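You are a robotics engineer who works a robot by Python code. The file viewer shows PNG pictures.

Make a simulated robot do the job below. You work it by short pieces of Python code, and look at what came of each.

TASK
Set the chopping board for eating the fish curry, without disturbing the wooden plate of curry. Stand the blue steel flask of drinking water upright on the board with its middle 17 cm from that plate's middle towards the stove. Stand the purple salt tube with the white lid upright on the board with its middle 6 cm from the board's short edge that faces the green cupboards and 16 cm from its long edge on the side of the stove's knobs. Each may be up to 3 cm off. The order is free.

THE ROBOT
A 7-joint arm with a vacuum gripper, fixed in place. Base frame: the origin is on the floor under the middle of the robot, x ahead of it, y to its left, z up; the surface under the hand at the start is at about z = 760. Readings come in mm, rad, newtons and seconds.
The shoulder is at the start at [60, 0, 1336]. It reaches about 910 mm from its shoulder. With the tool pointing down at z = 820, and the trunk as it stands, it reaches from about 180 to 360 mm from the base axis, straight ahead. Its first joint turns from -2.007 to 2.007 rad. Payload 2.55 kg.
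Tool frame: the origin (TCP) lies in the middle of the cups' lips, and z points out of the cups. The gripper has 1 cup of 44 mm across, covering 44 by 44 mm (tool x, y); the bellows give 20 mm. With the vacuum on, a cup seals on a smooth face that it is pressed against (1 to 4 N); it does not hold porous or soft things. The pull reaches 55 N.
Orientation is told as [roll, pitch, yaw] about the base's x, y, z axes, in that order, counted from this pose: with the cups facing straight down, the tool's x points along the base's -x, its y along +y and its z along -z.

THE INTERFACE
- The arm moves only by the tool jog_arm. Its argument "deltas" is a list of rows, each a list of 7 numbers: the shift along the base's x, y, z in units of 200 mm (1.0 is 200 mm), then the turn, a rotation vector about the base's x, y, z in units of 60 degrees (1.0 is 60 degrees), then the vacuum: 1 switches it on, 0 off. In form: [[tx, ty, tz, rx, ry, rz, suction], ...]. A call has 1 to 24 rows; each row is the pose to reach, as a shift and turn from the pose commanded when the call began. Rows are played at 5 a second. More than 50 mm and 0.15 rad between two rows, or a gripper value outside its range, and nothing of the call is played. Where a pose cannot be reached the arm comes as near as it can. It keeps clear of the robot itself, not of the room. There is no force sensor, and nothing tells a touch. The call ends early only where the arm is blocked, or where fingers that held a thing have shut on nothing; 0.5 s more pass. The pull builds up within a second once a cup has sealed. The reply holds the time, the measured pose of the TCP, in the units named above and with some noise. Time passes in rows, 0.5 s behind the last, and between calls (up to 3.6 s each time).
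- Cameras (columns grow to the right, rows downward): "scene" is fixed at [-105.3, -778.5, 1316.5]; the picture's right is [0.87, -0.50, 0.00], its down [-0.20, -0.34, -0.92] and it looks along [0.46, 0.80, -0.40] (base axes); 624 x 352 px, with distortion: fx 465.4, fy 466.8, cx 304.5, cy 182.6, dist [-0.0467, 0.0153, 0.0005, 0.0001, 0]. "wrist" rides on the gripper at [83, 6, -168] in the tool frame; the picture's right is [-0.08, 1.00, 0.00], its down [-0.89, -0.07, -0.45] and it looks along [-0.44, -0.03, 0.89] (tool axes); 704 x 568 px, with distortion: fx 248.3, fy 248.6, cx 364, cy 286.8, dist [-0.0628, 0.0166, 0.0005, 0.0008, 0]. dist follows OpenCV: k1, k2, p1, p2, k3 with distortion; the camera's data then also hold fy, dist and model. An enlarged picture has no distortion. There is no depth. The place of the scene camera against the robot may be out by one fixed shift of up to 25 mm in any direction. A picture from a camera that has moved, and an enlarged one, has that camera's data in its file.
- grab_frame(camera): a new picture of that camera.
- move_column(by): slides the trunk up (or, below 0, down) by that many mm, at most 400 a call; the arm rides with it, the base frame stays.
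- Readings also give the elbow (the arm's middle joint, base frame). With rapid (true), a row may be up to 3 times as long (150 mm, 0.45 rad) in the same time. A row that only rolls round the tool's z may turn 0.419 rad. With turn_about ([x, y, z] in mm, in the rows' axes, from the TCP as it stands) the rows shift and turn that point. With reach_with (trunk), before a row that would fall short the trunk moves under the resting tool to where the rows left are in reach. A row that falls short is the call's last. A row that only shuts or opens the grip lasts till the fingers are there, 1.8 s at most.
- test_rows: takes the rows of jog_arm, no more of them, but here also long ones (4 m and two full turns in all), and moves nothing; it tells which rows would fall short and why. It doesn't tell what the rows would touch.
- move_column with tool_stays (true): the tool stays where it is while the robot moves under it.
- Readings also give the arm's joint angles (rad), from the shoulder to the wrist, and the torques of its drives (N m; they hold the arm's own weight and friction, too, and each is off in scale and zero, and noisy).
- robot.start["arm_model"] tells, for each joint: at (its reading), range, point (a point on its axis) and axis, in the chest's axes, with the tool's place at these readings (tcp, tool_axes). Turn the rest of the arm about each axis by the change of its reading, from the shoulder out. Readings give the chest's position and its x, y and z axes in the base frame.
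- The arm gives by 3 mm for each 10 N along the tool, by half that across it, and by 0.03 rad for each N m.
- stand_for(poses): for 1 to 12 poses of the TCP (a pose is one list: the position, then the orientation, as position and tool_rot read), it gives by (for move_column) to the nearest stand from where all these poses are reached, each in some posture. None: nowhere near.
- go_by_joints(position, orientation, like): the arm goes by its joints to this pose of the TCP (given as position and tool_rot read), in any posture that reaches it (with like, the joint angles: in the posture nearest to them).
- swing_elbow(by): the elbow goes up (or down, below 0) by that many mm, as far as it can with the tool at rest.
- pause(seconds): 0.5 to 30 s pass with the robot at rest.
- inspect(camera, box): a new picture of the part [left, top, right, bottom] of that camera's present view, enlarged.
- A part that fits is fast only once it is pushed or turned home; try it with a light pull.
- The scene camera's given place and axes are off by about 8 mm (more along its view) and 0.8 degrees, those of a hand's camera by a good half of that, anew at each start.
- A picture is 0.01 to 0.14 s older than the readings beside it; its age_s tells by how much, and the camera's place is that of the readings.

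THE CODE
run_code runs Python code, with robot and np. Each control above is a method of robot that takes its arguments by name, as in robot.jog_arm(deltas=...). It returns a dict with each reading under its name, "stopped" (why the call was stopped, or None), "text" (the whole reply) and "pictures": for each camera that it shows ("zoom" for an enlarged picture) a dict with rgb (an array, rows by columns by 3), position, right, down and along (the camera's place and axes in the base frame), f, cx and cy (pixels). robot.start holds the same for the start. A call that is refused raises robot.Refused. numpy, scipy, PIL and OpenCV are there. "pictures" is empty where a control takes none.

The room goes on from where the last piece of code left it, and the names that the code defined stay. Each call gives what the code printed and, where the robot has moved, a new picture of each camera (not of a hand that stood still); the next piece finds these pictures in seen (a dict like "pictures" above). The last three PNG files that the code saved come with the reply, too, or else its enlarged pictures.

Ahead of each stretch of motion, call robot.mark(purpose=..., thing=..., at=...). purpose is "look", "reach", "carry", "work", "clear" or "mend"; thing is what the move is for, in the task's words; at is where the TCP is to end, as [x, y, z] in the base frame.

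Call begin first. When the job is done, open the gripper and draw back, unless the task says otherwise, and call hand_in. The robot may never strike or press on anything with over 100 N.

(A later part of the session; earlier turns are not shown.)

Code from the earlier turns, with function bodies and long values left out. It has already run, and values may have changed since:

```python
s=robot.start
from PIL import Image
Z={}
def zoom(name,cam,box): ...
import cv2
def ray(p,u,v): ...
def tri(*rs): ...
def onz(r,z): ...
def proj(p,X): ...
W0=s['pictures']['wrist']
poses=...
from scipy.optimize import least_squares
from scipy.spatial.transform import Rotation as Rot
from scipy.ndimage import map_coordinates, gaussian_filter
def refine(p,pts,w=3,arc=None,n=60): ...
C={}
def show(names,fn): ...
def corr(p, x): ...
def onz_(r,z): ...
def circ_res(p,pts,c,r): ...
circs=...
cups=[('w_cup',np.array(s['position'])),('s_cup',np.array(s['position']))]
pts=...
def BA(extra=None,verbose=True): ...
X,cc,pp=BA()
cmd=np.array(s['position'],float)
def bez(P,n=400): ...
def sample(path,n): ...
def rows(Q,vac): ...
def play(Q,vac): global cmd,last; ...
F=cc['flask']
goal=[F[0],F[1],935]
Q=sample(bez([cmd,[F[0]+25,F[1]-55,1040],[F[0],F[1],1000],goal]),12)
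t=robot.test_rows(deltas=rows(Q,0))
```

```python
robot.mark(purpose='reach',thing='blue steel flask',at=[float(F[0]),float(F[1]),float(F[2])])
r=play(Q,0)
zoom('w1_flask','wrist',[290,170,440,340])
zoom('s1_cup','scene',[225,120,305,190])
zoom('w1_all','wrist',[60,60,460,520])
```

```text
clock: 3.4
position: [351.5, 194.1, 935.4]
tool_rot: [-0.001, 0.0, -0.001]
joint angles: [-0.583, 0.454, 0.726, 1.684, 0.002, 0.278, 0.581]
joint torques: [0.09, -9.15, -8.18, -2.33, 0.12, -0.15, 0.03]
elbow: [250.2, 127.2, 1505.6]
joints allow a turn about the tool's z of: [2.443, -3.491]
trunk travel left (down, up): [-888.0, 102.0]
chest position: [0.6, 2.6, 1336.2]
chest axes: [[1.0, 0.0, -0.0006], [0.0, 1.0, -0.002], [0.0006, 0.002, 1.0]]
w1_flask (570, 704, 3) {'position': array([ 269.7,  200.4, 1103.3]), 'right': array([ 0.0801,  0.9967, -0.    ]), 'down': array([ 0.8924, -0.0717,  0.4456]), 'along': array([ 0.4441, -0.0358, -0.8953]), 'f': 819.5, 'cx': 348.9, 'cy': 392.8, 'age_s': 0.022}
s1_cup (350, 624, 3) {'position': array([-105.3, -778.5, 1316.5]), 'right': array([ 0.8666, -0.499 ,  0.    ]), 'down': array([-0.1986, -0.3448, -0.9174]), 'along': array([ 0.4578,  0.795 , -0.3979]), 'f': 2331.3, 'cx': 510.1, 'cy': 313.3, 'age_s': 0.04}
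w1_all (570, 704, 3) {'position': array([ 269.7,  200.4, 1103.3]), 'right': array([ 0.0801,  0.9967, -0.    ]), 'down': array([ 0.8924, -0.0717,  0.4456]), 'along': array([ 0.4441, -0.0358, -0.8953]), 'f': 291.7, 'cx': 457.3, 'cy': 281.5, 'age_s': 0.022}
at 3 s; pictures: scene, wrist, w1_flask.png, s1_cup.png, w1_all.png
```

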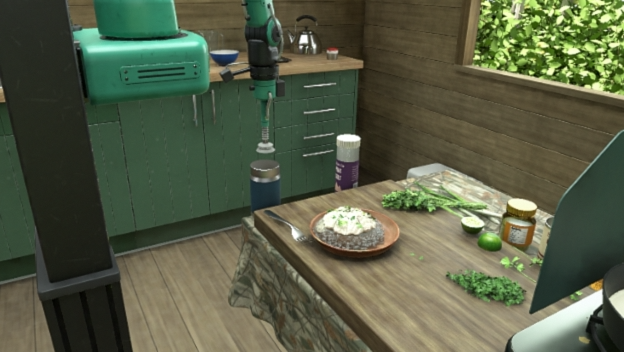

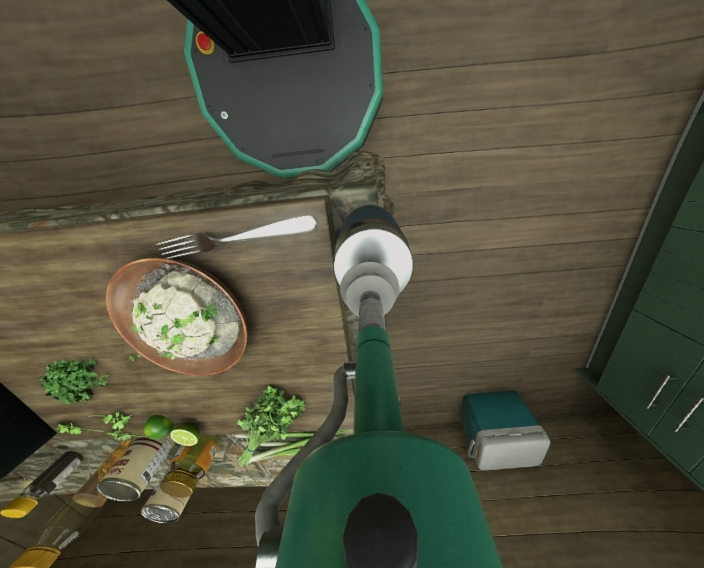

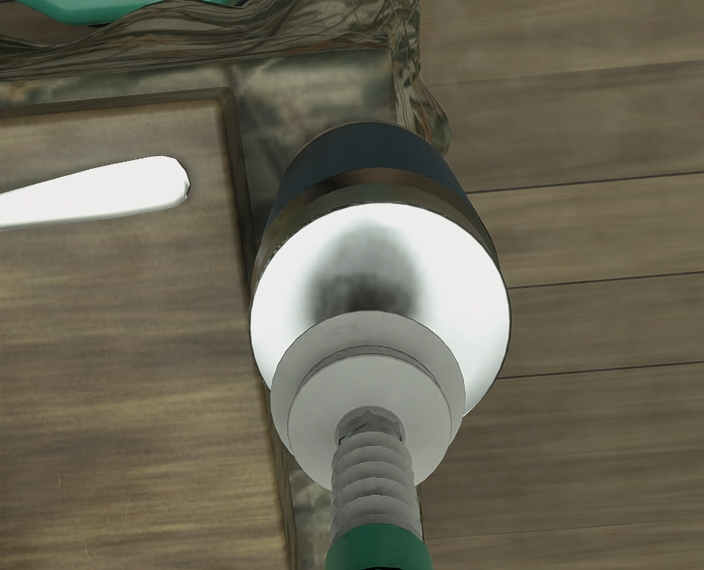

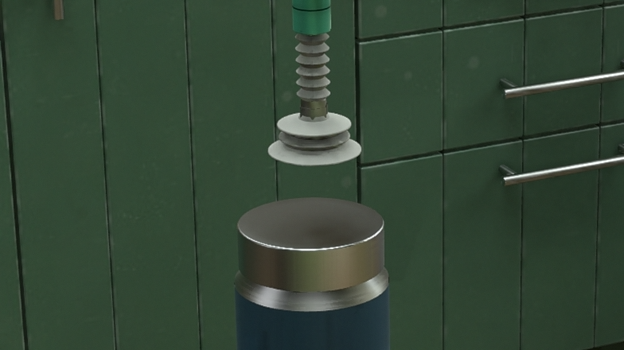

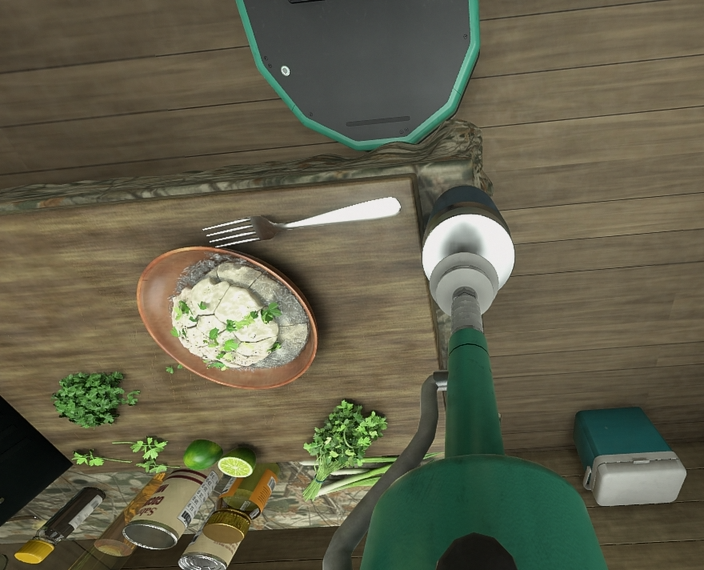

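```python
P1=np.array(r['position']); tq_empty=r['joint torques']
zoom('w1_plate','wrist',[95,225,260,385])
C['w1_flask']=refine(Z['w1_flask'],[(251,325),(262,275),(300,229),(345,207),(385,203),(440,217),(487,257),(510,320),(498,375),(472,408),(265,380)],w=3,arc=lambda q:np.hypot(q[0]-367,q[1]-402)>108)
C['s1_flask']=np.array([(238,224),(255,208),(311,197),(365,206),(384,222),(365,242),(311,251),(258,243)],float)
C['s1_cup']=np.array([(268,150),(277,142),(279,159),(315,166),(348,161),(361,149),(353,141)],float)
circs['flask'][1].extend(['w1_flask','s1_flask']);Z['s1_flask']=Z['s1_cup'];cups.append(('s1_cup',P1))
pts['cn'][1].append(('w1_flask',220,97))
pts['lime'][1].append(('w1_all',236,466))
X,cc,pp=BA()
```

```text
w1_plate (570, 704, 3) {'position': array([ 269.7,  200.4, 1103.3]), 'right': array([ 0.0801,  0.9967, -0.    ]), 'down': array([ 0.8924, -0.0717,  0.4456]), 'along': array([ 0.4441, -0.0358, -0.8953]), 'f': 833.7, 'cx': 1008.9, 'cy': 220.4, 'age_s': 0.022}
{'pri': 3.0, 'flaskw_flask': 1.2, 'flasks_flask': 1.0, 'flaskw1_flask': 0.8, 'flasks1_flask': 1.5, 'saltw_salt': 0.5, 'salts_salt': 0.6, 'platew_plate': 2.4, 'plates_plate': 1.5, 'w_cup': 1.8, 's_cup': 1.7, 's1_cup': 1.7, 'cnw_flask': 1.3, 'cns_flask': 0.8, 'cnw1_flask': 1.3, 'cfw_salt': 0.7, 'cfs_salt': 0.8, 'l1w_plate': 0.7, 'l1s_plate': 0.6, 'l2w_plate': 0.8, 'l2s_stove': 0.7, 'limew_stove': 0.5, 'limes_stove': 0.8, 'limew1_all': 0.4, 'tcw_flask': 0.3, 'tcs_flask': 0.7, 'flat': 1.1}
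scene [ 9.1047  0.8805  6.7105 -0.0008 -0.0035 -0.0125] wrist [-4.2864 -3.6314 -1.8155  0.005   0.0021  0.0103]
flask [349.5 198.8 895.8  35.3] [0.4 0.3 0.6 0.1]
salt [590.3 189.1 931.   30.7] [1.2 1.6 1.3 0.3]
plate [432.1 -72.4 829.9  94.6] [1.  0.7 0.9 0.3]
cn [295.3 150.2 801.7] [0.8 0.7 1.1]
cf [714.3 149.2 801.4] [2.3 2.2 1.4]
l1 [ 499.5 -185.6  804.5] [1.5 1.2 1.3]
l2 [ 505.  -204.9  805.1] [1.5 1.3 1.3]
lime [ 679.9 -175.3  828.1] [1.6 1.4 1.5]
tc [288.3 211.5 756.3] [1.  1.6 2. ]
at 3 s; pictures: w1_plate.png
```

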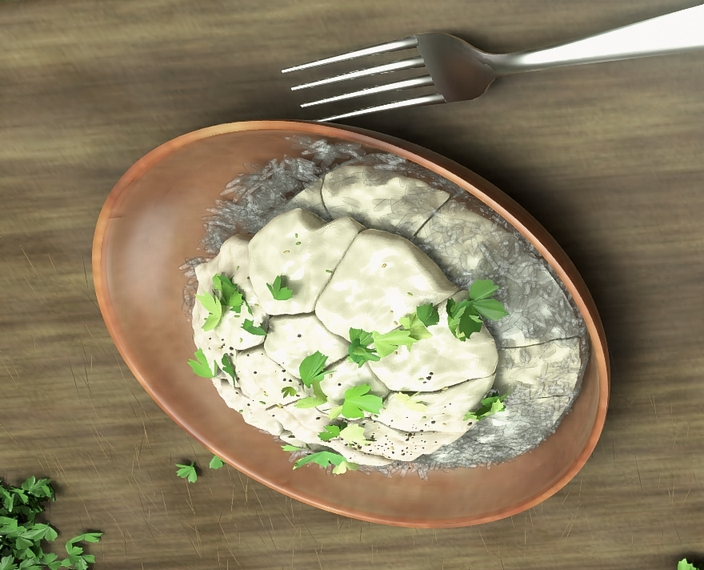

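```python
pts['l2'][1].append(('w1_plate',187,472))
pts['tine']=([325,-62,810],[('w_plate',335,64),('w1_plate',282,71.5)])
pts['tine2']=([335,-62,810],[('w_plate',337,82),('w1_plate',291,88.5)])
pts['curry']=([420,-70,880],[('w_plate',330,286),('w1_plate',265,346)])
C['w1_plate']=refine(Z['w1_plate'],[(93,255),(110,190),(170,140),(260,121),(607,385),(598,445),(545,503),(440,527),(330,512),(220,460),(130,367)],w=3,arc=lambda q:not(q[0]>280 and q[1]<380))
circs['plate'][1].append('w1_plate')
X,cc,pp=BA()
def cam(k): return corr(Z[k],X[:6] if k[0]=='s' else X[6:12])
def drawc(k,cl,fn,scale=1):
    im=cv2.resize(Z[k]['rgb'],None,fx=scale,fy=scale,interpolation=cv2.INTER_CUBIC);p=cam(k)
    im=(255*(im/255.)**0.7).astype(np.uint8)
    for c,r_,col in cl:
        for th in np.linspace(0,2*np.pi,70):
            q=(proj(p,[c[0]+r_*np.cos(th),c[1]+r_*np.sin(th),c[2]])+.5)*scale-.5
            cv2.circle(im,(int(round(q[0])),int(round(q[1]))),1,col,-1)
    Image.fromarray(im).save(fn)
F=cc['flask'];T=cc['salt']
cl=[([F[0],F[1],760],37,(255,0,0)),([F[0],F[1],866],37,(0,255,0))]
drawc('w_flask',cl,'a.png',2);drawc('s_flask',cl,'b.png',2)
drawc('w_salt',[([T[0],T[1],760],30,(255,0,0)),([T[0],T[1],870],30,(0,255,0))],'c.png',2)
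```

```text
{'pri': 3.0, 'flaskw_flask': 1.3, 'flasks_flask': 1.1, 'flaskw1_flask': 0.9, 'flasks1_flask': 1.5, 'saltw_salt': 0.5, 'salts_salt': 0.7, 'platew_plate': 2.5, 'plates_plate': 1.5, 'platew1_plate': 1.6, 'w_cup': 1.7, 's_cup': 1.7, 's1_cup': 1.7, 'cnw_flask': 1.3, 'cns_flask': 0.7, 'cnw1_flask': 1.3, 'cfw_salt': 0.7, 'cfs_salt': 0.9, 'l1w_plate': 0.6, 'l1s_plate': 0.6, 'l2w_plate': 0.4, 'l2s_stove': 0.7, 'l2w1_plate': 0.5, 'limew_stove': 0.5, 'limes_stove': 1.0, 'limew1_all': 0.6, 'tcw_flask': 0.3, 'tcs_flask': 0.6, 'tinew_plate': 0.5, 'tinew1_plate': 0.4, 'tine2w_plate': 0.2, 'tine2w1_plate': 0.2, 'curryw_plate': 0.8, 'curryw1_plate': 0.6, 'flat': 1.3}
scene [ 8.883   0.613   6.7341 -0.001  -0.0033 -0.0122] wrist [-4.2076 -3.4753 -1.7086  0.006   0.0017  0.0108]
flask [349.5 198.8 895.8  35.3] [0.4 0.3 0.6 0.1]
salt [590.2 188.8 931.   30.6] [1.1 1.4 1.3 0.3]
plate [431.9 -72.4 829.9  94.7] [0.9 0.6 0.8 0.2]
cn [295.2 150.2 801.8] [0.7 0.7 1.1]
cf [713.8 148.8 801.5] [2.1 1.9 1.4]
l1 [ 499.2 -185.6  804.5] [1.4 1.  1.3]
l2 [ 504.8 -205.   805.4] [1.2 0.9 1.1]
lime [ 679.6 -175.4  827.9] [1.5 1.1 1.3]
tc [288.2 211.6 756.3] [0.9 1.6 2. ]
tine [324.1 -62.3 816.9] [0.9 0.9 1.4]
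tine2 [330.5 -62.3 816.6] [0.9 0.9 1.4]
curry [408.2 -72.6 862.3] [0.9 0.9 1.3]
at 3 s; pictures: a.png, b.png, c.png
```

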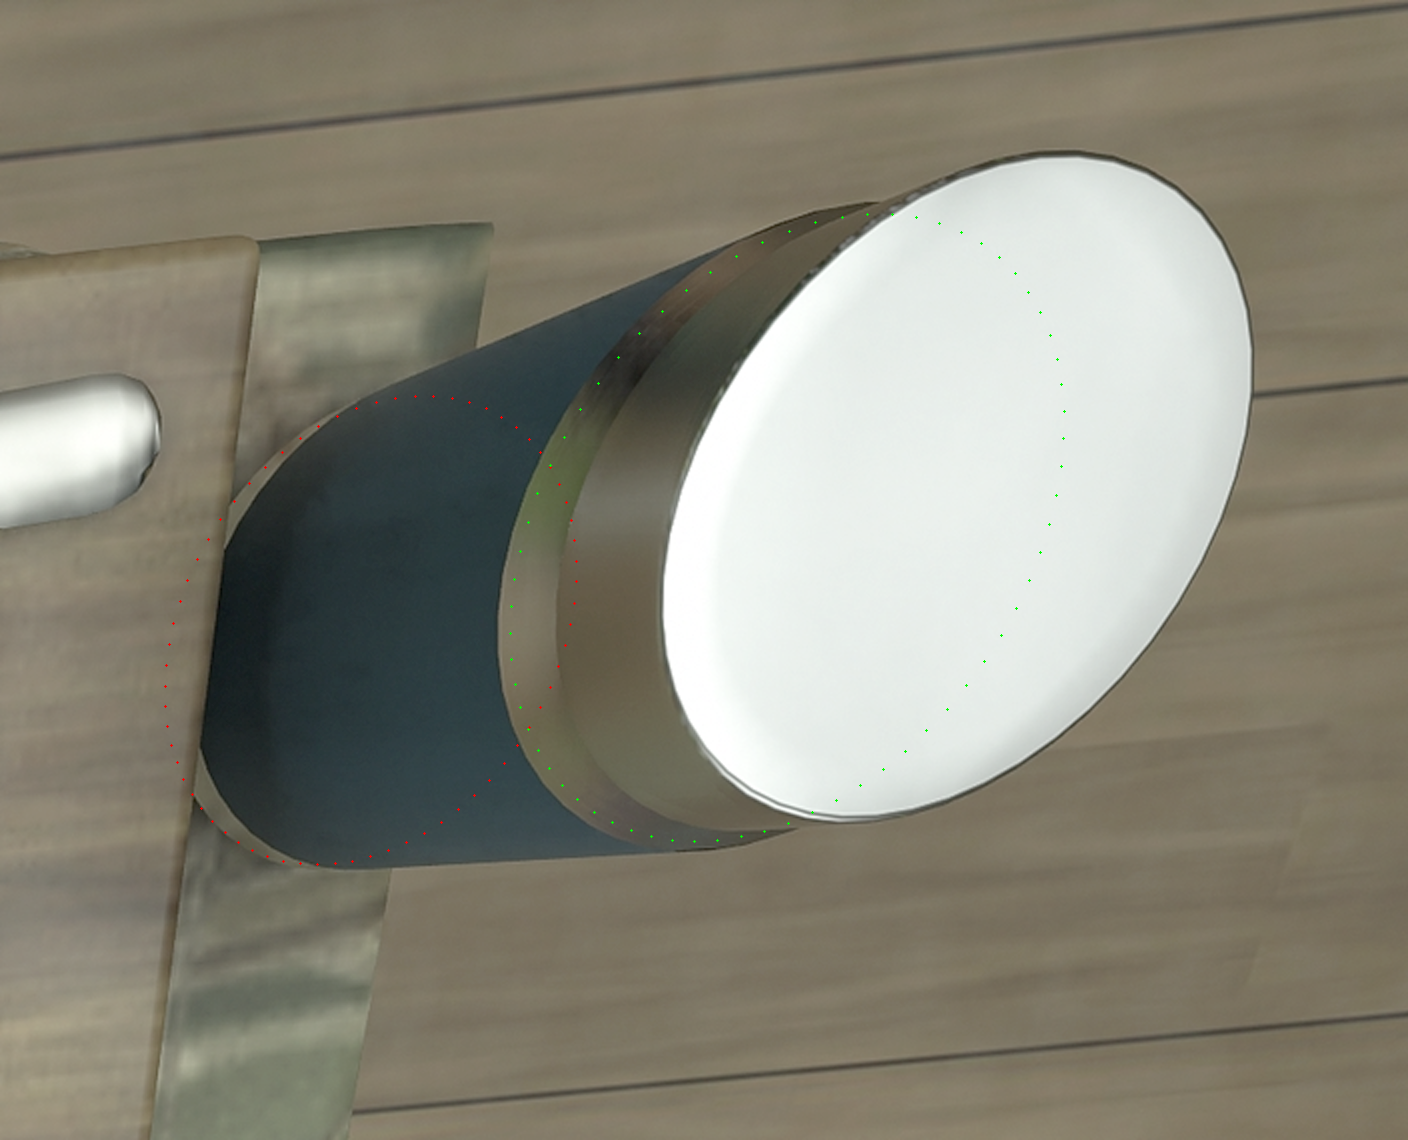

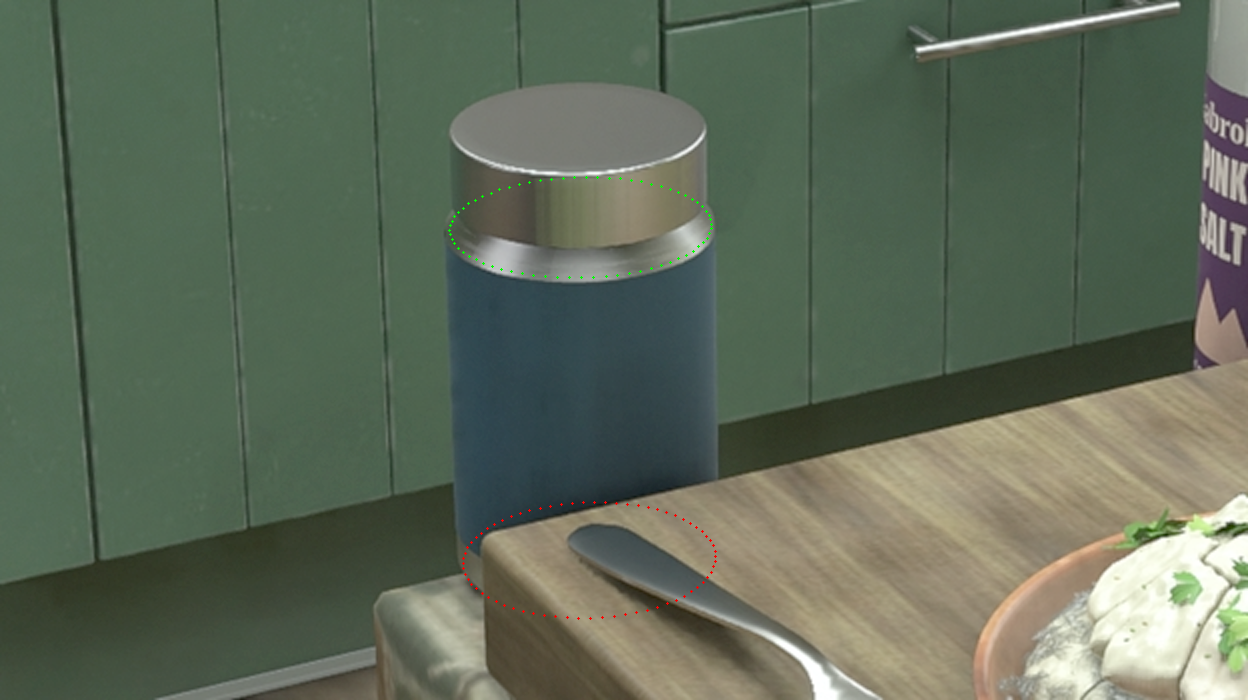

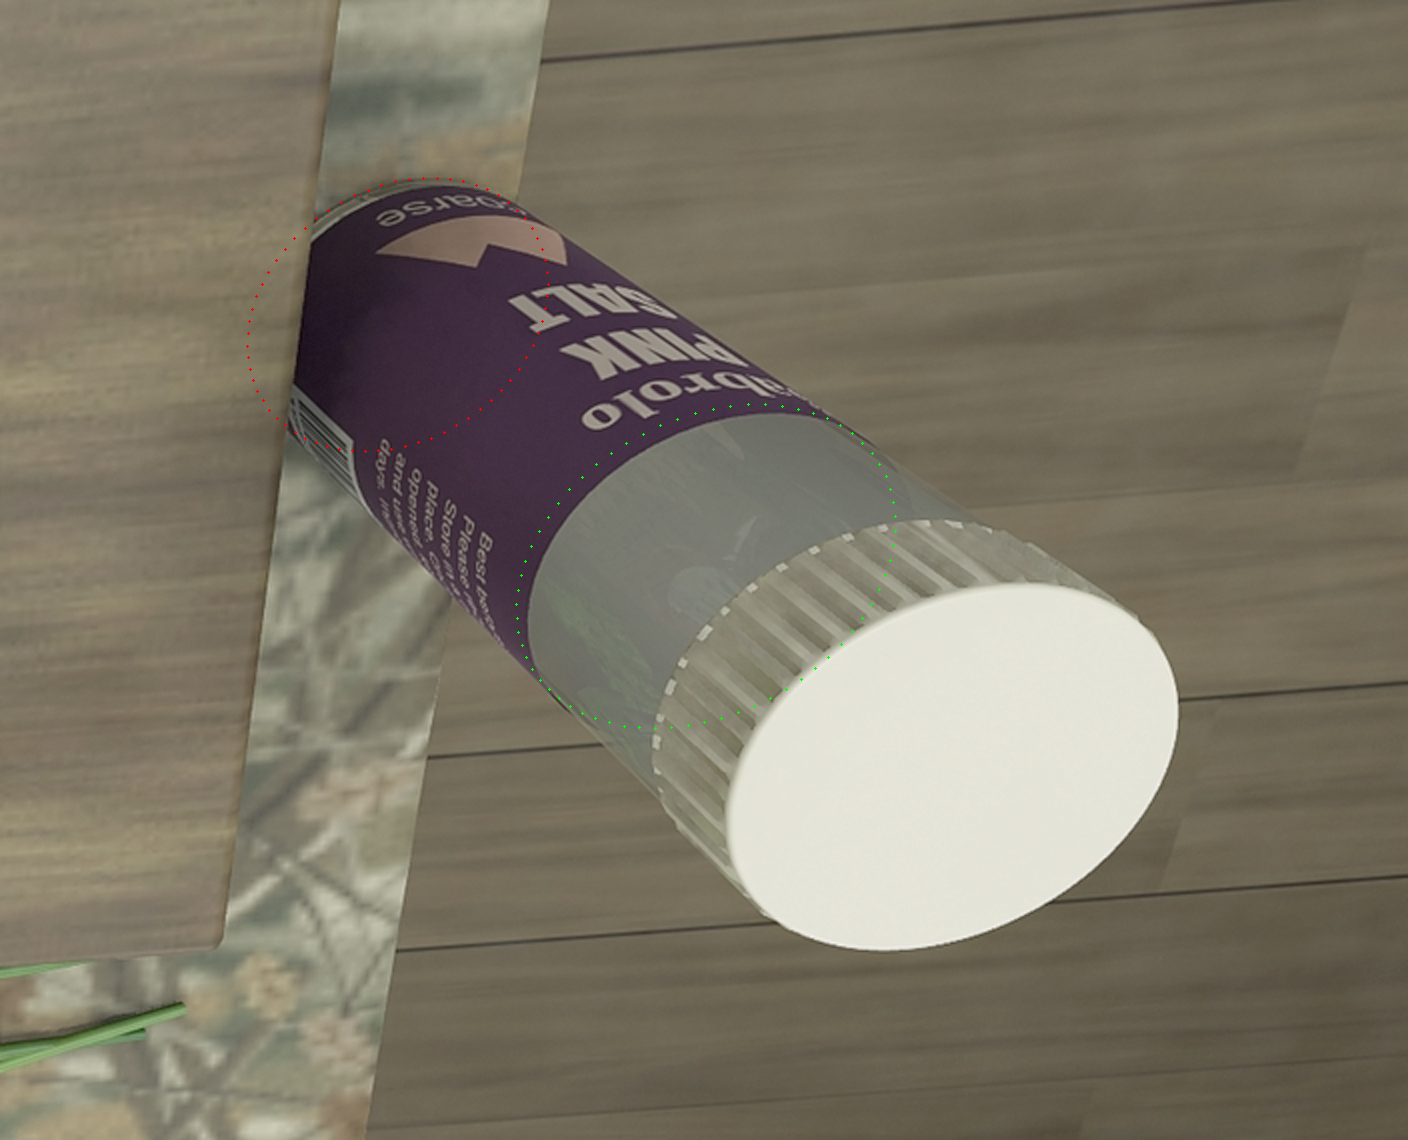

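```python
g=[348.7,198.7,890]
robot.mark(purpose='reach',thing='blue steel flask',at=g)
Q=sample(bez([cmd,[g[0],g[1],922],[g[0],g[1],912],g]),6)
Q=np.vstack([Q,Q[-1:]])
r=play(Q,[0,0,0,0,1,1,1])
zoom('s2_cup','scene',[225,120,305,190])
zoom('w2_flask','wrist',[290,190,450,360])
```

```text
clock: 4.9
position: [349.8, 197.3, 896.9]
tool_rot: [-0.002, -0.001, 0.0]
joint angles: [-0.595, 0.592, 0.747, 1.581, -0.003, 0.223, 0.599]
joint torques: [-0.37, 8.23, 9.07, 5.15, 0.16, -0.22, 0.0]
elbow: [266.1, 137.7, 1469.3]
joints allow a turn about the tool's z of: [2.443, -3.491]
trunk travel left (down, up): [-888.0, 102.0]
chest position: [-4.0, -1.1, 1336.4]
chest axes: [[1.0, -0.0001, 0.0028], [0.0001, 1.0, 0.0004], [-0.0028, -0.0004, 1.0]]
s2_cup (350, 624, 3) {'position': array([-105.3, -778.5, 1316.5]), 'right': array([ 0.8666, -0.499 ,  0.    ]), 'down': array([-0.1986, -0.3448, -0.9174]), 'along': array([ 0.4578,  0.795 , -0.3979]), 'f': 2331.3, 'cx': 510.1, 'cy': 313.3, 'age_s': 0.021}
w2_flask (570, 704, 3) {'position': array([ 266.9,  203.7, 1062.6]), 'right': array([ 0.0794,  0.9968, -0.0009]), 'down': array([ 0.8913, -0.0705,  0.4481]), 'along': array([ 0.4466, -0.0364, -0.894 ]), 'f': 820.8, 'cx': 331.9, 'cy': 324.9, 'age_s': 0.036}
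at 5 s; pictures: scene, wrist, s2_cup.png, w2_flask.png
```

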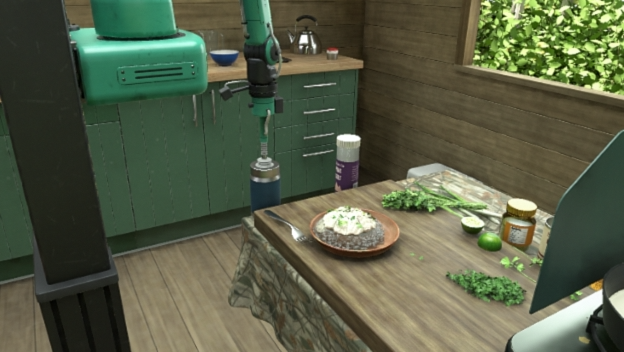

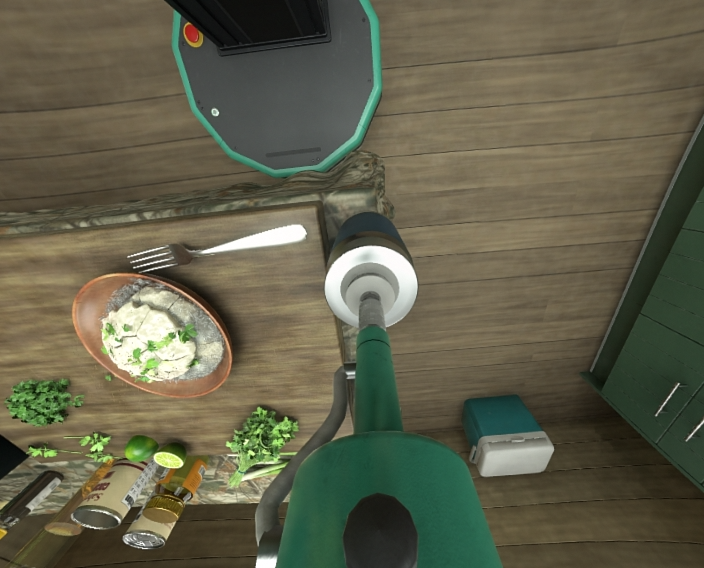

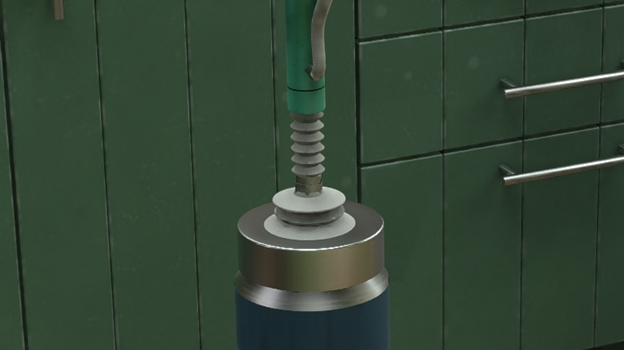

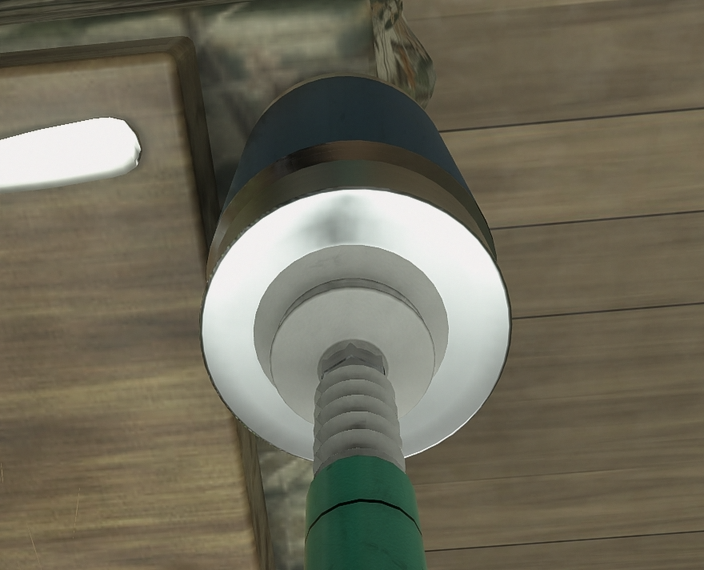

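```python
Pl=cc['plate'];GF=np.array([Pl[0]+4,Pl[1]-170])
robot.mark(purpose='carry',thing='blue steel flask',at=[float(GF[0]),float(GF[1]),940])
Q=sample(bez([cmd,[cmd[0],cmd[1],975]]),7)
r=play(Q,1)
zoom('s3','scene',[205,110,335,230])
zoom('w3','wrist',[290,190,450,360])
```

```text
clock: 7.4
position: [349.0, 196.8, 976.9]
tool_rot: [-0.003, 0.001, 0.0]
joint angles: [-0.593, 0.351, 0.686, 1.745, -0.002, 0.365, 0.597]
joint torques: [-0.06, 4.54, 5.78, 5.16, 0.0, -0.17, 0.07]
elbow: [232.9, 116.6, 1532.2]
joints allow a turn about the tool's z of: [2.269, -3.491]
trunk travel left (down, up): [-888.0, 102.0]
chest position: [-2.6, 0.7, 1336.7]
chest axes: [[1.0, 0.0, 0.0016], [0.0, 1.0, -0.0007], [-0.0016, 0.0007, 1.0]]
s3 (350, 624, 3) {'position': array([-105.3, -778.5, 1316.5]), 'right': array([ 0.8666, -0.499 ,  0.    ]), 'down': array([-0.1986, -0.3448, -0.9174]), 'along': array([ 0.4578,  0.795 , -0.3979]), 'f': 1358.3, 'cx': 413.1, 'cy': 211.9, 'age_s': 0.046}
w3 (570, 704, 3) {'position': array([ 268.7,  203.5, 1144.1]), 'right': array([ 0.0794,  0.9968, -0.0036]), 'down': array([ 0.8935, -0.0695,  0.4437]), 'along': array([ 0.4421, -0.0384, -0.8962]), 'f': 820.8, 'cx': 331.9, 'cy': 324.9, 'age_s': 0.027}
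at 7 s; pictures: scene, wrist, s3.png, w3.png
```

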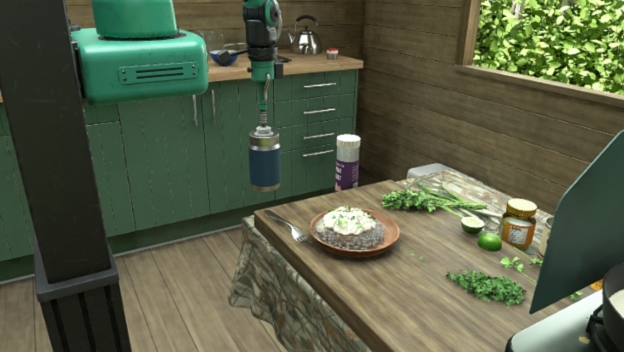

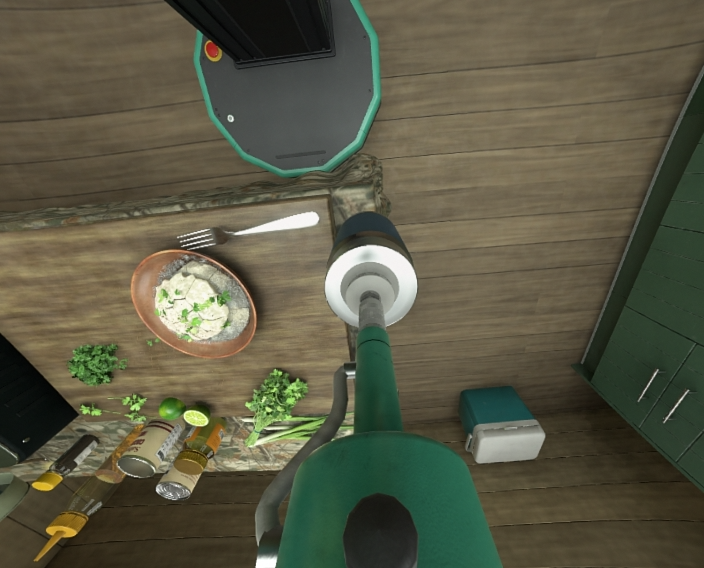

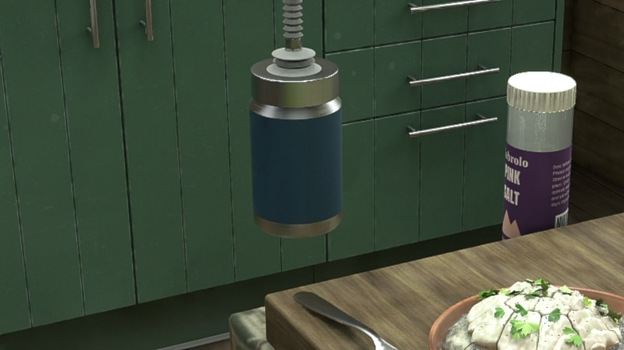

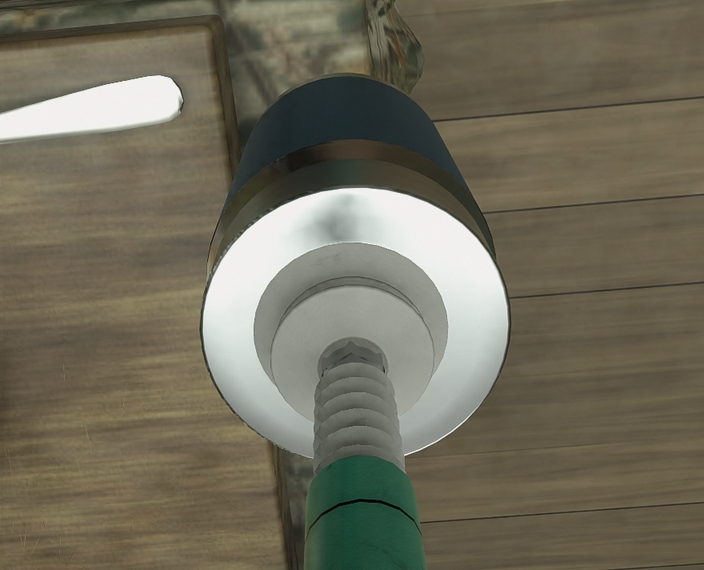

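```python
P=np.array(r['position'])
def lowest(k,c,rad):
    p=cam(k);return max(proj(p,[c[0]+rad*np.cos(t),c[1]+rad*np.sin(t),c[2]])[1] for t in np.linspace(0,6.283,120))
print('top',lowest('s3',[P[0],P[1]+1,P[2]-1],35.3),'seen 82')
for L in (134,137,140,143): print(L,lowest('s3',[P[0],P[1]+1,P[2]-L],37),'seen 238')
path=bez([cmd,[cmd[0],cmd[1]-5,1055],[375,110,1065],[GF[0]-10,GF[1]+60,1070],[GF[0],GF[1]-5,1080],[GF[0],GF[1],965]])
Q=sample(path,20)
print(Q.round(0),np.linalg.norm(np.diff(Q,axis=0),axis=1).max())
t=robot.test_rows(deltas=rows(Q,1));print(t['text'])
near=np.hypot(path[:,0]-Pl[0],path[:,1]-Pl[1])<95+38+10
print('lowest foot over plate',path[near,2].min()-140)
if 'every row' in t['text'] and path[near,2].min()-140>880:
    r=play(Q,1)
    zoom('s4','scene',[330,140,500,330])
    zoom('w4','wrist',[0,60,260,360])
```

```text
top 82.08668347537201 seen 82
134 235.09878232699333 seen 238
137 238.37069240351758 seen 238
140 241.6357013477854 seen 238
143 244.89383097065905 seen 238
[[ 349.  198.  978.]
 [ 349.  197.  988.]
 [ 350.  191. 1003.]
 [ 354.  176. 1020.]
 [ 359.  153. 1033.]
 [ 366.  123. 1043.]
 [ 373.   88. 1050.]
 [ 381.   50. 1056.]
 [ 389.   10. 1059.]
 [ 397.  -32. 1061.]
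 [ 405.  -74. 1062.]
 [ 413. -114. 1061.]
 [ 420. -153. 1057.]
 [ 426. -188. 1049.]
 [ 431. -216. 1036.]
 [ 434. -235. 1016.]
 [ 436. -241.  994.]
 [ 436. -243.  978.]
 [ 436. -242.  968.]
 [ 436. -242.  965.]] 42.423429383227194
every row is in reach
lowest foot over plate 896.6968364349336
clock: 11.7
position: [437.0, -242.9, 966.7]
tool_rot: [-0.003, 0.001, 0.0]
joint angles: [0.572, 0.644, 0.539, 1.4, -0.007, 0.56, -0.565]
joint torques: [-0.36, 6.16, 7.21, 6.49, 0.08, -0.07, 0.04]
elbow: [268.5, -135.9, 1486.9]
joints allow a turn about the tool's z of: [3.491, -2.443]
trunk travel left (down, up): [-888.0, 102.0]
chest position: [-2.5, 2.8, 1337.1]
chest axes: [[1.0, 0.0, 0.0019], [0.0, 1.0, -0.0017], [-0.0019, 0.0017, 1.0]]
s4 (350, 624, 3) {'position': array([-105.3, -778.5, 1316.5]), 'right': array([ 0.8666, -0.499 ,  0.    ]), 'down': array([-0.1986, -0.3448, -0.9174]), 'along': array([ 0.4578,  0.795 , -0.3979]), 'f': 851.0, 'cx': 107.7, 'cy': 78.4, 'age_s': 0.042}
w4 (570, 704, 3) {'position': array([ 354.5, -237.2, 1135.3]), 'right': array([ 0.0783,  0.9969, -0.0045]), 'down': array([ 0.8927, -0.0681,  0.4456]), 'along': array([ 0.4439, -0.0389, -0.8952]), 'f': 443.5, 'cx': 695.5, 'cy': 431.8, 'age_s': 0.023}
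at 12 s; pictures: scene, wrist, s4.png, w4.png
```

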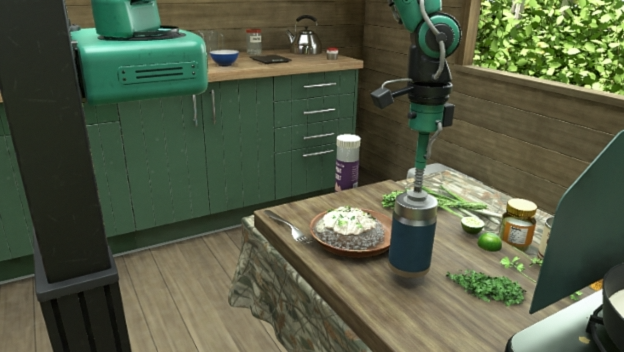

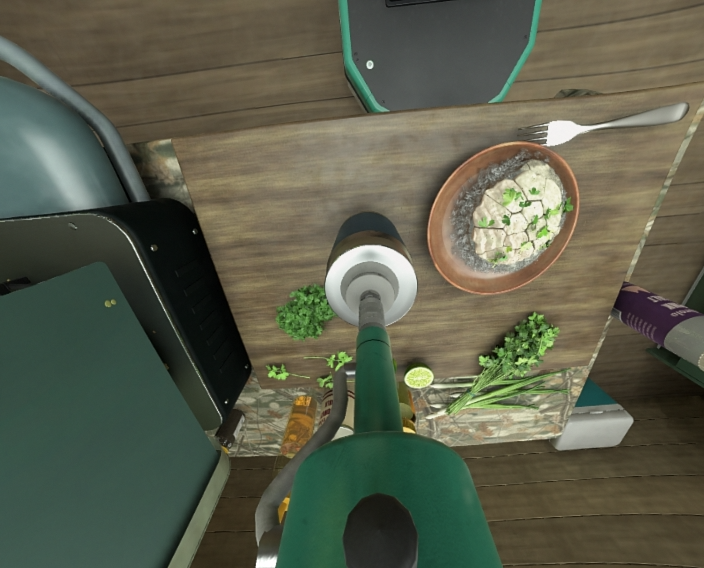

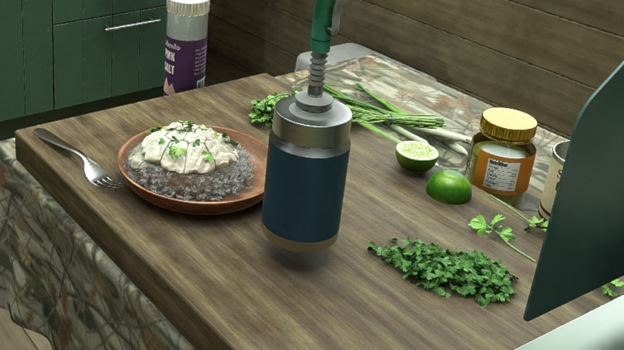

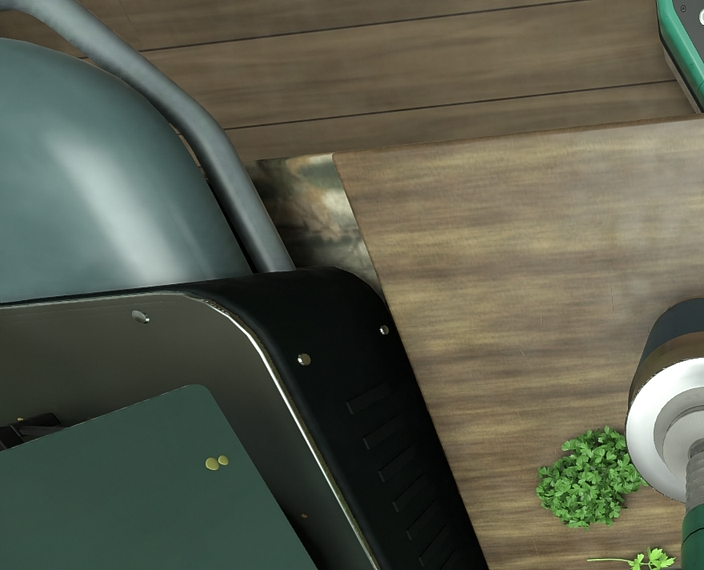

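```python
P4=np.array(r['position'])
zoom('w4_plate','wrist',[415,110,600,305])
zoom('s4_cup','scene',[385,165,445,225])
zoom('s4_foot','scene',[370,240,450,300])
```

```text
w4_plate (570, 704, 3) {'position': array([ 354.5, -237.2, 1135.3]), 'right': array([ 0.0783,  0.9969, -0.0045]), 'down': array([ 0.8927, -0.0681,  0.4456]), 'along': array([ 0.4439, -0.0389, -0.8952]), 'f': 685.6, 'cx': -63.8, 'cy': 517.4, 'age_s': 0.023}
s4_cup (350, 624, 3) {'position': array([-105.3, -778.5, 1316.5]), 'right': array([ 0.8666, -0.499 ,  0.    ]), 'down': array([-0.1986, -0.3448, -0.9174]), 'along': array([ 0.4578,  0.795 , -0.3979]), 'f': 2716.5, 'cx': -335.1, 'cy': 102.7, 'age_s': 0.042}
s4_foot (350, 624, 3) {'position': array([-105.3, -778.5, 1316.5]), 'right': array([ 0.8666, -0.499 ,  0.    ]), 'down': array([-0.1986, -0.3448, -0.9174]), 'along': array([ 0.4578,  0.795 , -0.3979]), 'f': 2693.5, 'cx': -301.7, 'cy': -331.5, 'age_s': 0.042}
at 12 s; pictures: w4_plate.png, s4_cup.png, s4_foot.png
```

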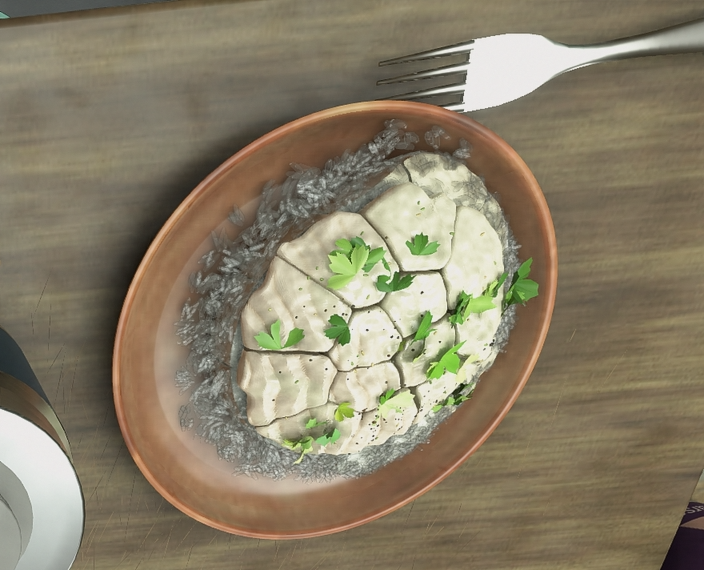

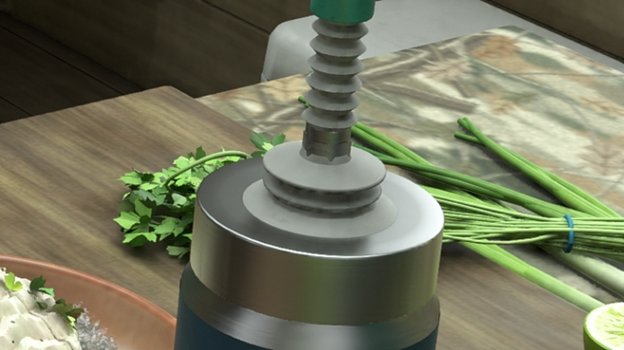

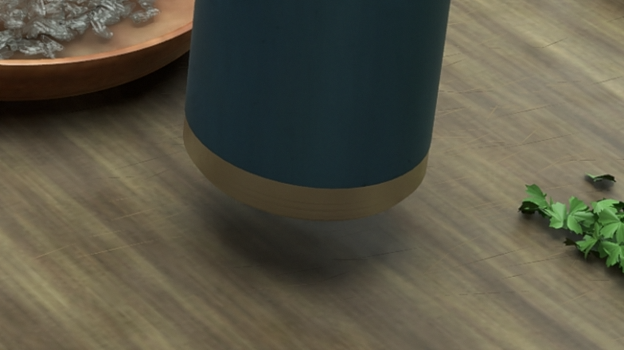

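```python
C['w4_plate']=refine(Z['w4_plate'],[(112,375),(135,275),(200,182),(290,121),(390,100),(480,124),(540,185),(558,265),(535,370),(470,455),(380,517),(275,539),(180,512),(128,450)],w=3)
circs['plate'][1].append('w4_plate')
C['s4_cup']=np.array([(243,197),(255,219),(290,234),(325,239),(365,236),(390,225),(397,211),(252,184)],float);cups.append(('s4_cup',P4))
pts['tine'][1].append(('w4_plate',379,64));pts['tine2'][1].append(('w4_plate',377,83));pts['curry'][1].append(('w4_plate',380,304))
pts['cl']=([300,-470,802],[('w_stove',148,101),('w4',333,153)])
X,cc,pp=BA()
W4=seen['wrist']
def ortho(p,xs,ys,z):
    p=corr(p,X[6:12]);G=np.stack(np.meshgrid(xs,ys,indexing='ij')+[np.full((len(xs),len(ys)),z)] if isinstance(np.meshgrid(xs,ys),list) else list(np.meshgrid(xs,ys,indexing='ij'))+[np.full((len(xs),len(ys)),z)],-1)
    uv=proj(p,G)
    return cv2.remap(p['rgb'],uv[0].astype(np.float32),uv[1].astype(np.float32),cv2.INTER_CUBIC)
def hp(a):
    a=a.astype(float).mean(2);a=gaussian_filter(a,1)-gaussian_filter(a,6);return (a-a.mean())/a.std()
for xs,ys in [(np.arange(320,490.),np.arange(-440,-300.)),(np.arange(380,540.),np.arange(60,135.))]:
    zs=np.arange(794,812,1.);sc=[(hp(ortho(W0,xs,ys,z))*hp(ortho(W4,xs,ys,z))).mean() for z in zs]
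    print(zs[np.argmax(sc)],np.round(sc,2))
for L in (134,137,140): print(L,lowest('s4_foot',[P4[0],P4[1]+0.5,P4[2]-L],37),'seen 220')
print('top',lowest('s4_cup',[P4[0],P4[1]+1,P4[2]-1],35.3),'seen 257')
```

```text
{'pri': 3.2, 'flaskw_flask': 1.5, 'flasks_flask': 1.0, 'flaskw1_flask': 0.9, 'flasks1_flask': 1.7, 'saltw_salt': 0.5, 'salts_salt': 0.5, 'platew_plate': 3.0, 'plates_plate': 2.1, 'platew1_plate': 1.8, 'platew4_plate': 2.6, 'w_cup': 2.1, 's_cup': 3.2, 's1_cup': 1.7, 's4_cup': 2.3, 'cnw_flask': 1.2, 'cns_flask': 0.6, 'cnw1_flask': 1.2, 'cfw_salt': 0.5, 'cfs_salt': 0.9, 'l1w_plate': 0.3, 'l1s_plate': 0.4, 'l2w_plate': 0.0, 'l2s_stove': 0.4, 'l2w1_plate': 0.5, 'limew_stove': 0.4, 'limes_stove': 0.8, 'limew1_all': 0.3, 'tcw_flask': 0.3, 'tcs_flask': 0.7, 'tinew_plate': 1.3, 'tinew1_plate': 0.7, 'tinew4_plate': 0.6, 'tine2w_plate': 0.9, 'tine2w1_plate': 0.4, 'tine2w4_plate': 0.4, 'curryw_plate': 1.5, 'curryw1_plate': 0.4, 'curryw4_plate': 1.0, 'clw_stove': 0.1, 'clw4': 0.0, 'flat': 1.5}
scene [13.0539 -1.6811  4.9876 -0.0031 -0.0068 -0.0127] wrist [-4.3163 -3.725  -2.2293  0.0041  0.0023  0.0106]
flask [349.5 198.9 895.9  35.4] [0.4 0.3 0.6 0.1]
salt [591.2 190.1 930.4  30.8] [1.  1.1 1.2 0.3]
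plate [432.5 -72.9 829.7  95. ] [0.4 0.4 0.6 0.2]
cn [295.4 150.2 801.7] [0.6 0.6 1. ]
cf [714.7 149.5 801.3] [1.8 1.5 1.4]
l1 [ 500.1 -185.9  804.5] [1.  0.9 1.2]
l2 [ 505.6 -205.4  805.6] [0.8 0.8 1. ]
lime [ 680.3 -175.7  828.4] [1.2 0.9 1.2]
tc [288.2 212.3 755.4] [0.8 1.5 2. ]
tine [324.4 -63.3 815.8] [0.5 0.5 0.9]
tine2 [330.8 -63.  815.9] [0.5 0.5 0.9]
curry [408.2 -73.1 862. ] [0.5 0.5 0.8]
cl [ 294.8 -470.5  798.8] [0.8 2.9 3.8]
808.0 [0.5  0.52 0.54 0.56 0.58 0.6  0.62 0.64 0.65 0.66 0.67 0.67 0.68 0.68
 0.69 0.68 0.68 0.68]
802.0 [0.68 0.72 0.75 0.79 0.82 0.85 0.87 0.88 0.89 0.88 0.86 0.84 0.81 0.77
 0.74 0.7  0.66 0.61]
134 214.05358724387474 seen 220
137 222.197144279619 seen 220
140 230.31709864921197 seen 220
top 259.74671129129536 seen 257
at 12 s; pictures: none, as the robot has not moved
```

```python
g=[cmd[0],cmd[1],936.5]
robot.mark(purpose='carry',thing='blue steel flask',at=[float(v) for v in g])
r=play(sample(bez([cmd,g]),6),1)
zoom('s5_foot','scene',[370,240,450,300])
P=np.array(r['position'])
print(lowest('s5_foot',[P[0],P[1]+0.5,P[2]-136.3],37))
```

```text
clock: 13.1
position: [436.3, -244.5, 941.2]
tool_rot: [-0.003, -0.001, 0.0]
joint angles: [0.572, 0.716, 0.546, 1.354, -0.005, 0.527, -0.569]
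joint torques: [-0.58, 8.76, 9.8, 7.42, 0.22, -0.58, 0.01]
elbow: [282.9, -144.9, 1468.3]
joints allow a turn about the tool's z of: [3.491, -2.443]
trunk travel left (down, up): [-888.0, 102.0]
chest position: [-4.1, 2.4, 1336.5]
chest axes: [[1.0, -0.0001, 0.0031], [0.0001, 1.0, -0.002], [-0.0031, 0.002, 1.0]]
s5_foot (350, 624, 3) {'position': array([-105.3, -778.5, 1316.5]), 'right': array([ 0.8666, -0.499 ,  0.    ]), 'down': array([-0.1986, -0.3448, -0.9174]), 'along': array([ 0.4578,  0.795 , -0.3979]), 'f': 2693.5, 'cx': -301.7, 'cy': -331.5, 'age_s': 0.046}
292.0485417962178
at 13 s; pictures: scene, wrist, s5_foot.png
```

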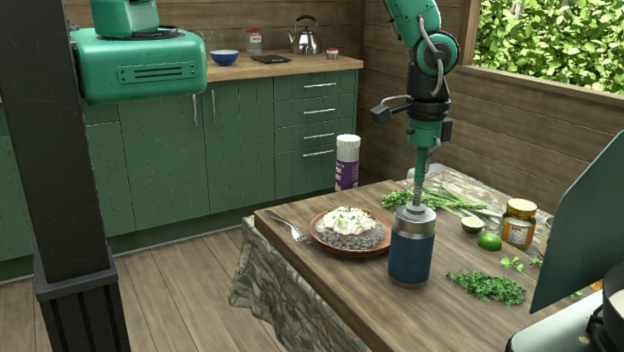

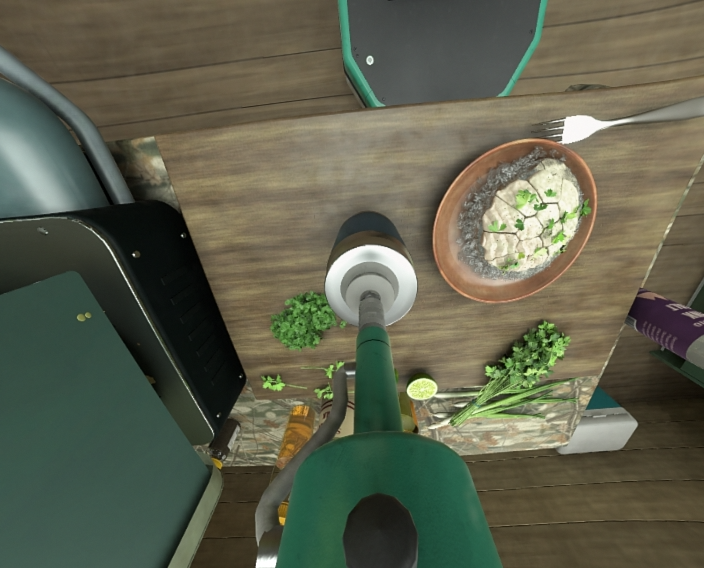

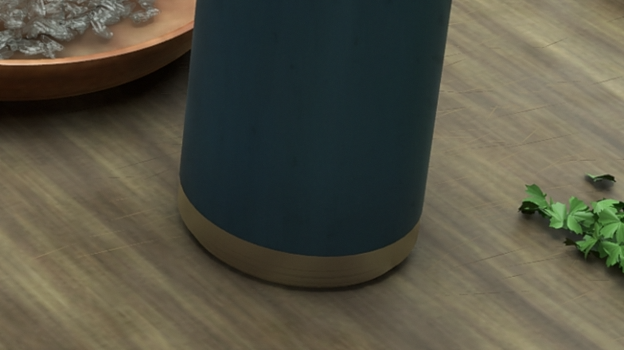

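```python
g=[cmd[0],cmd[1],1005]
robot.mark(purpose='clear',thing='blue steel flask',at=[float(v) for v in g])
Q=np.vstack([[cmd]*3,sample(bez([cmd,g]),6)])
r=play(Q,0)
zoom('w6','wrist',[0,130,130,270])
zoom('s6','scene',[360,160,470,300])
```

```text
clock: 16.3
position: [436.3, -241.6, 1004.5]
tool_rot: [-0.003, 0.001, 0.0]
joint angles: [0.572, 0.539, 0.524, 1.464, -0.005, 0.614, -0.569]
joint torques: [0.01, -10.63, -9.48, -4.14, 0.06, -0.18, 0.03]
elbow: [257.2, -126.7, 1516.1]
joints allow a turn about the tool's z of: [3.491, -2.443]
trunk travel left (down, up): [-888.0, 102.0]
chest position: [0.7, 0.2, 1336.1]
chest axes: [[1.0, 0.0, -0.0008], [0.0, 1.0, -0.0001], [0.0008, 0.0001, 1.0]]
w6 (570, 704, 3) {'position': array([ 356. , -236.1, 1172.5]), 'right': array([ 0.0794,  0.9969, -0.003 ]), 'down': array([ 0.8938, -0.0698,  0.443 ]), 'along': array([ 0.4414, -0.0378, -0.8965]), 'f': 946.7, 'cx': 1484.6, 'cy': 637.3, 'age_s': 0.047}
s6 (350, 624, 3) {'position': array([-105.3, -778.5, 1316.5]), 'right': array([ 0.8666, -0.499 ,  0.    ]), 'down': array([-0.1986, -0.3448, -0.9174]), 'along': array([ 0.4578,  0.795 , -0.3979]), 'f': 1158.5, 'cx': 35.1, 'cy': 56.5, 'age_s': 0.033}
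at 16 s; pictures: scene, wrist, w6.png, s6.png
```

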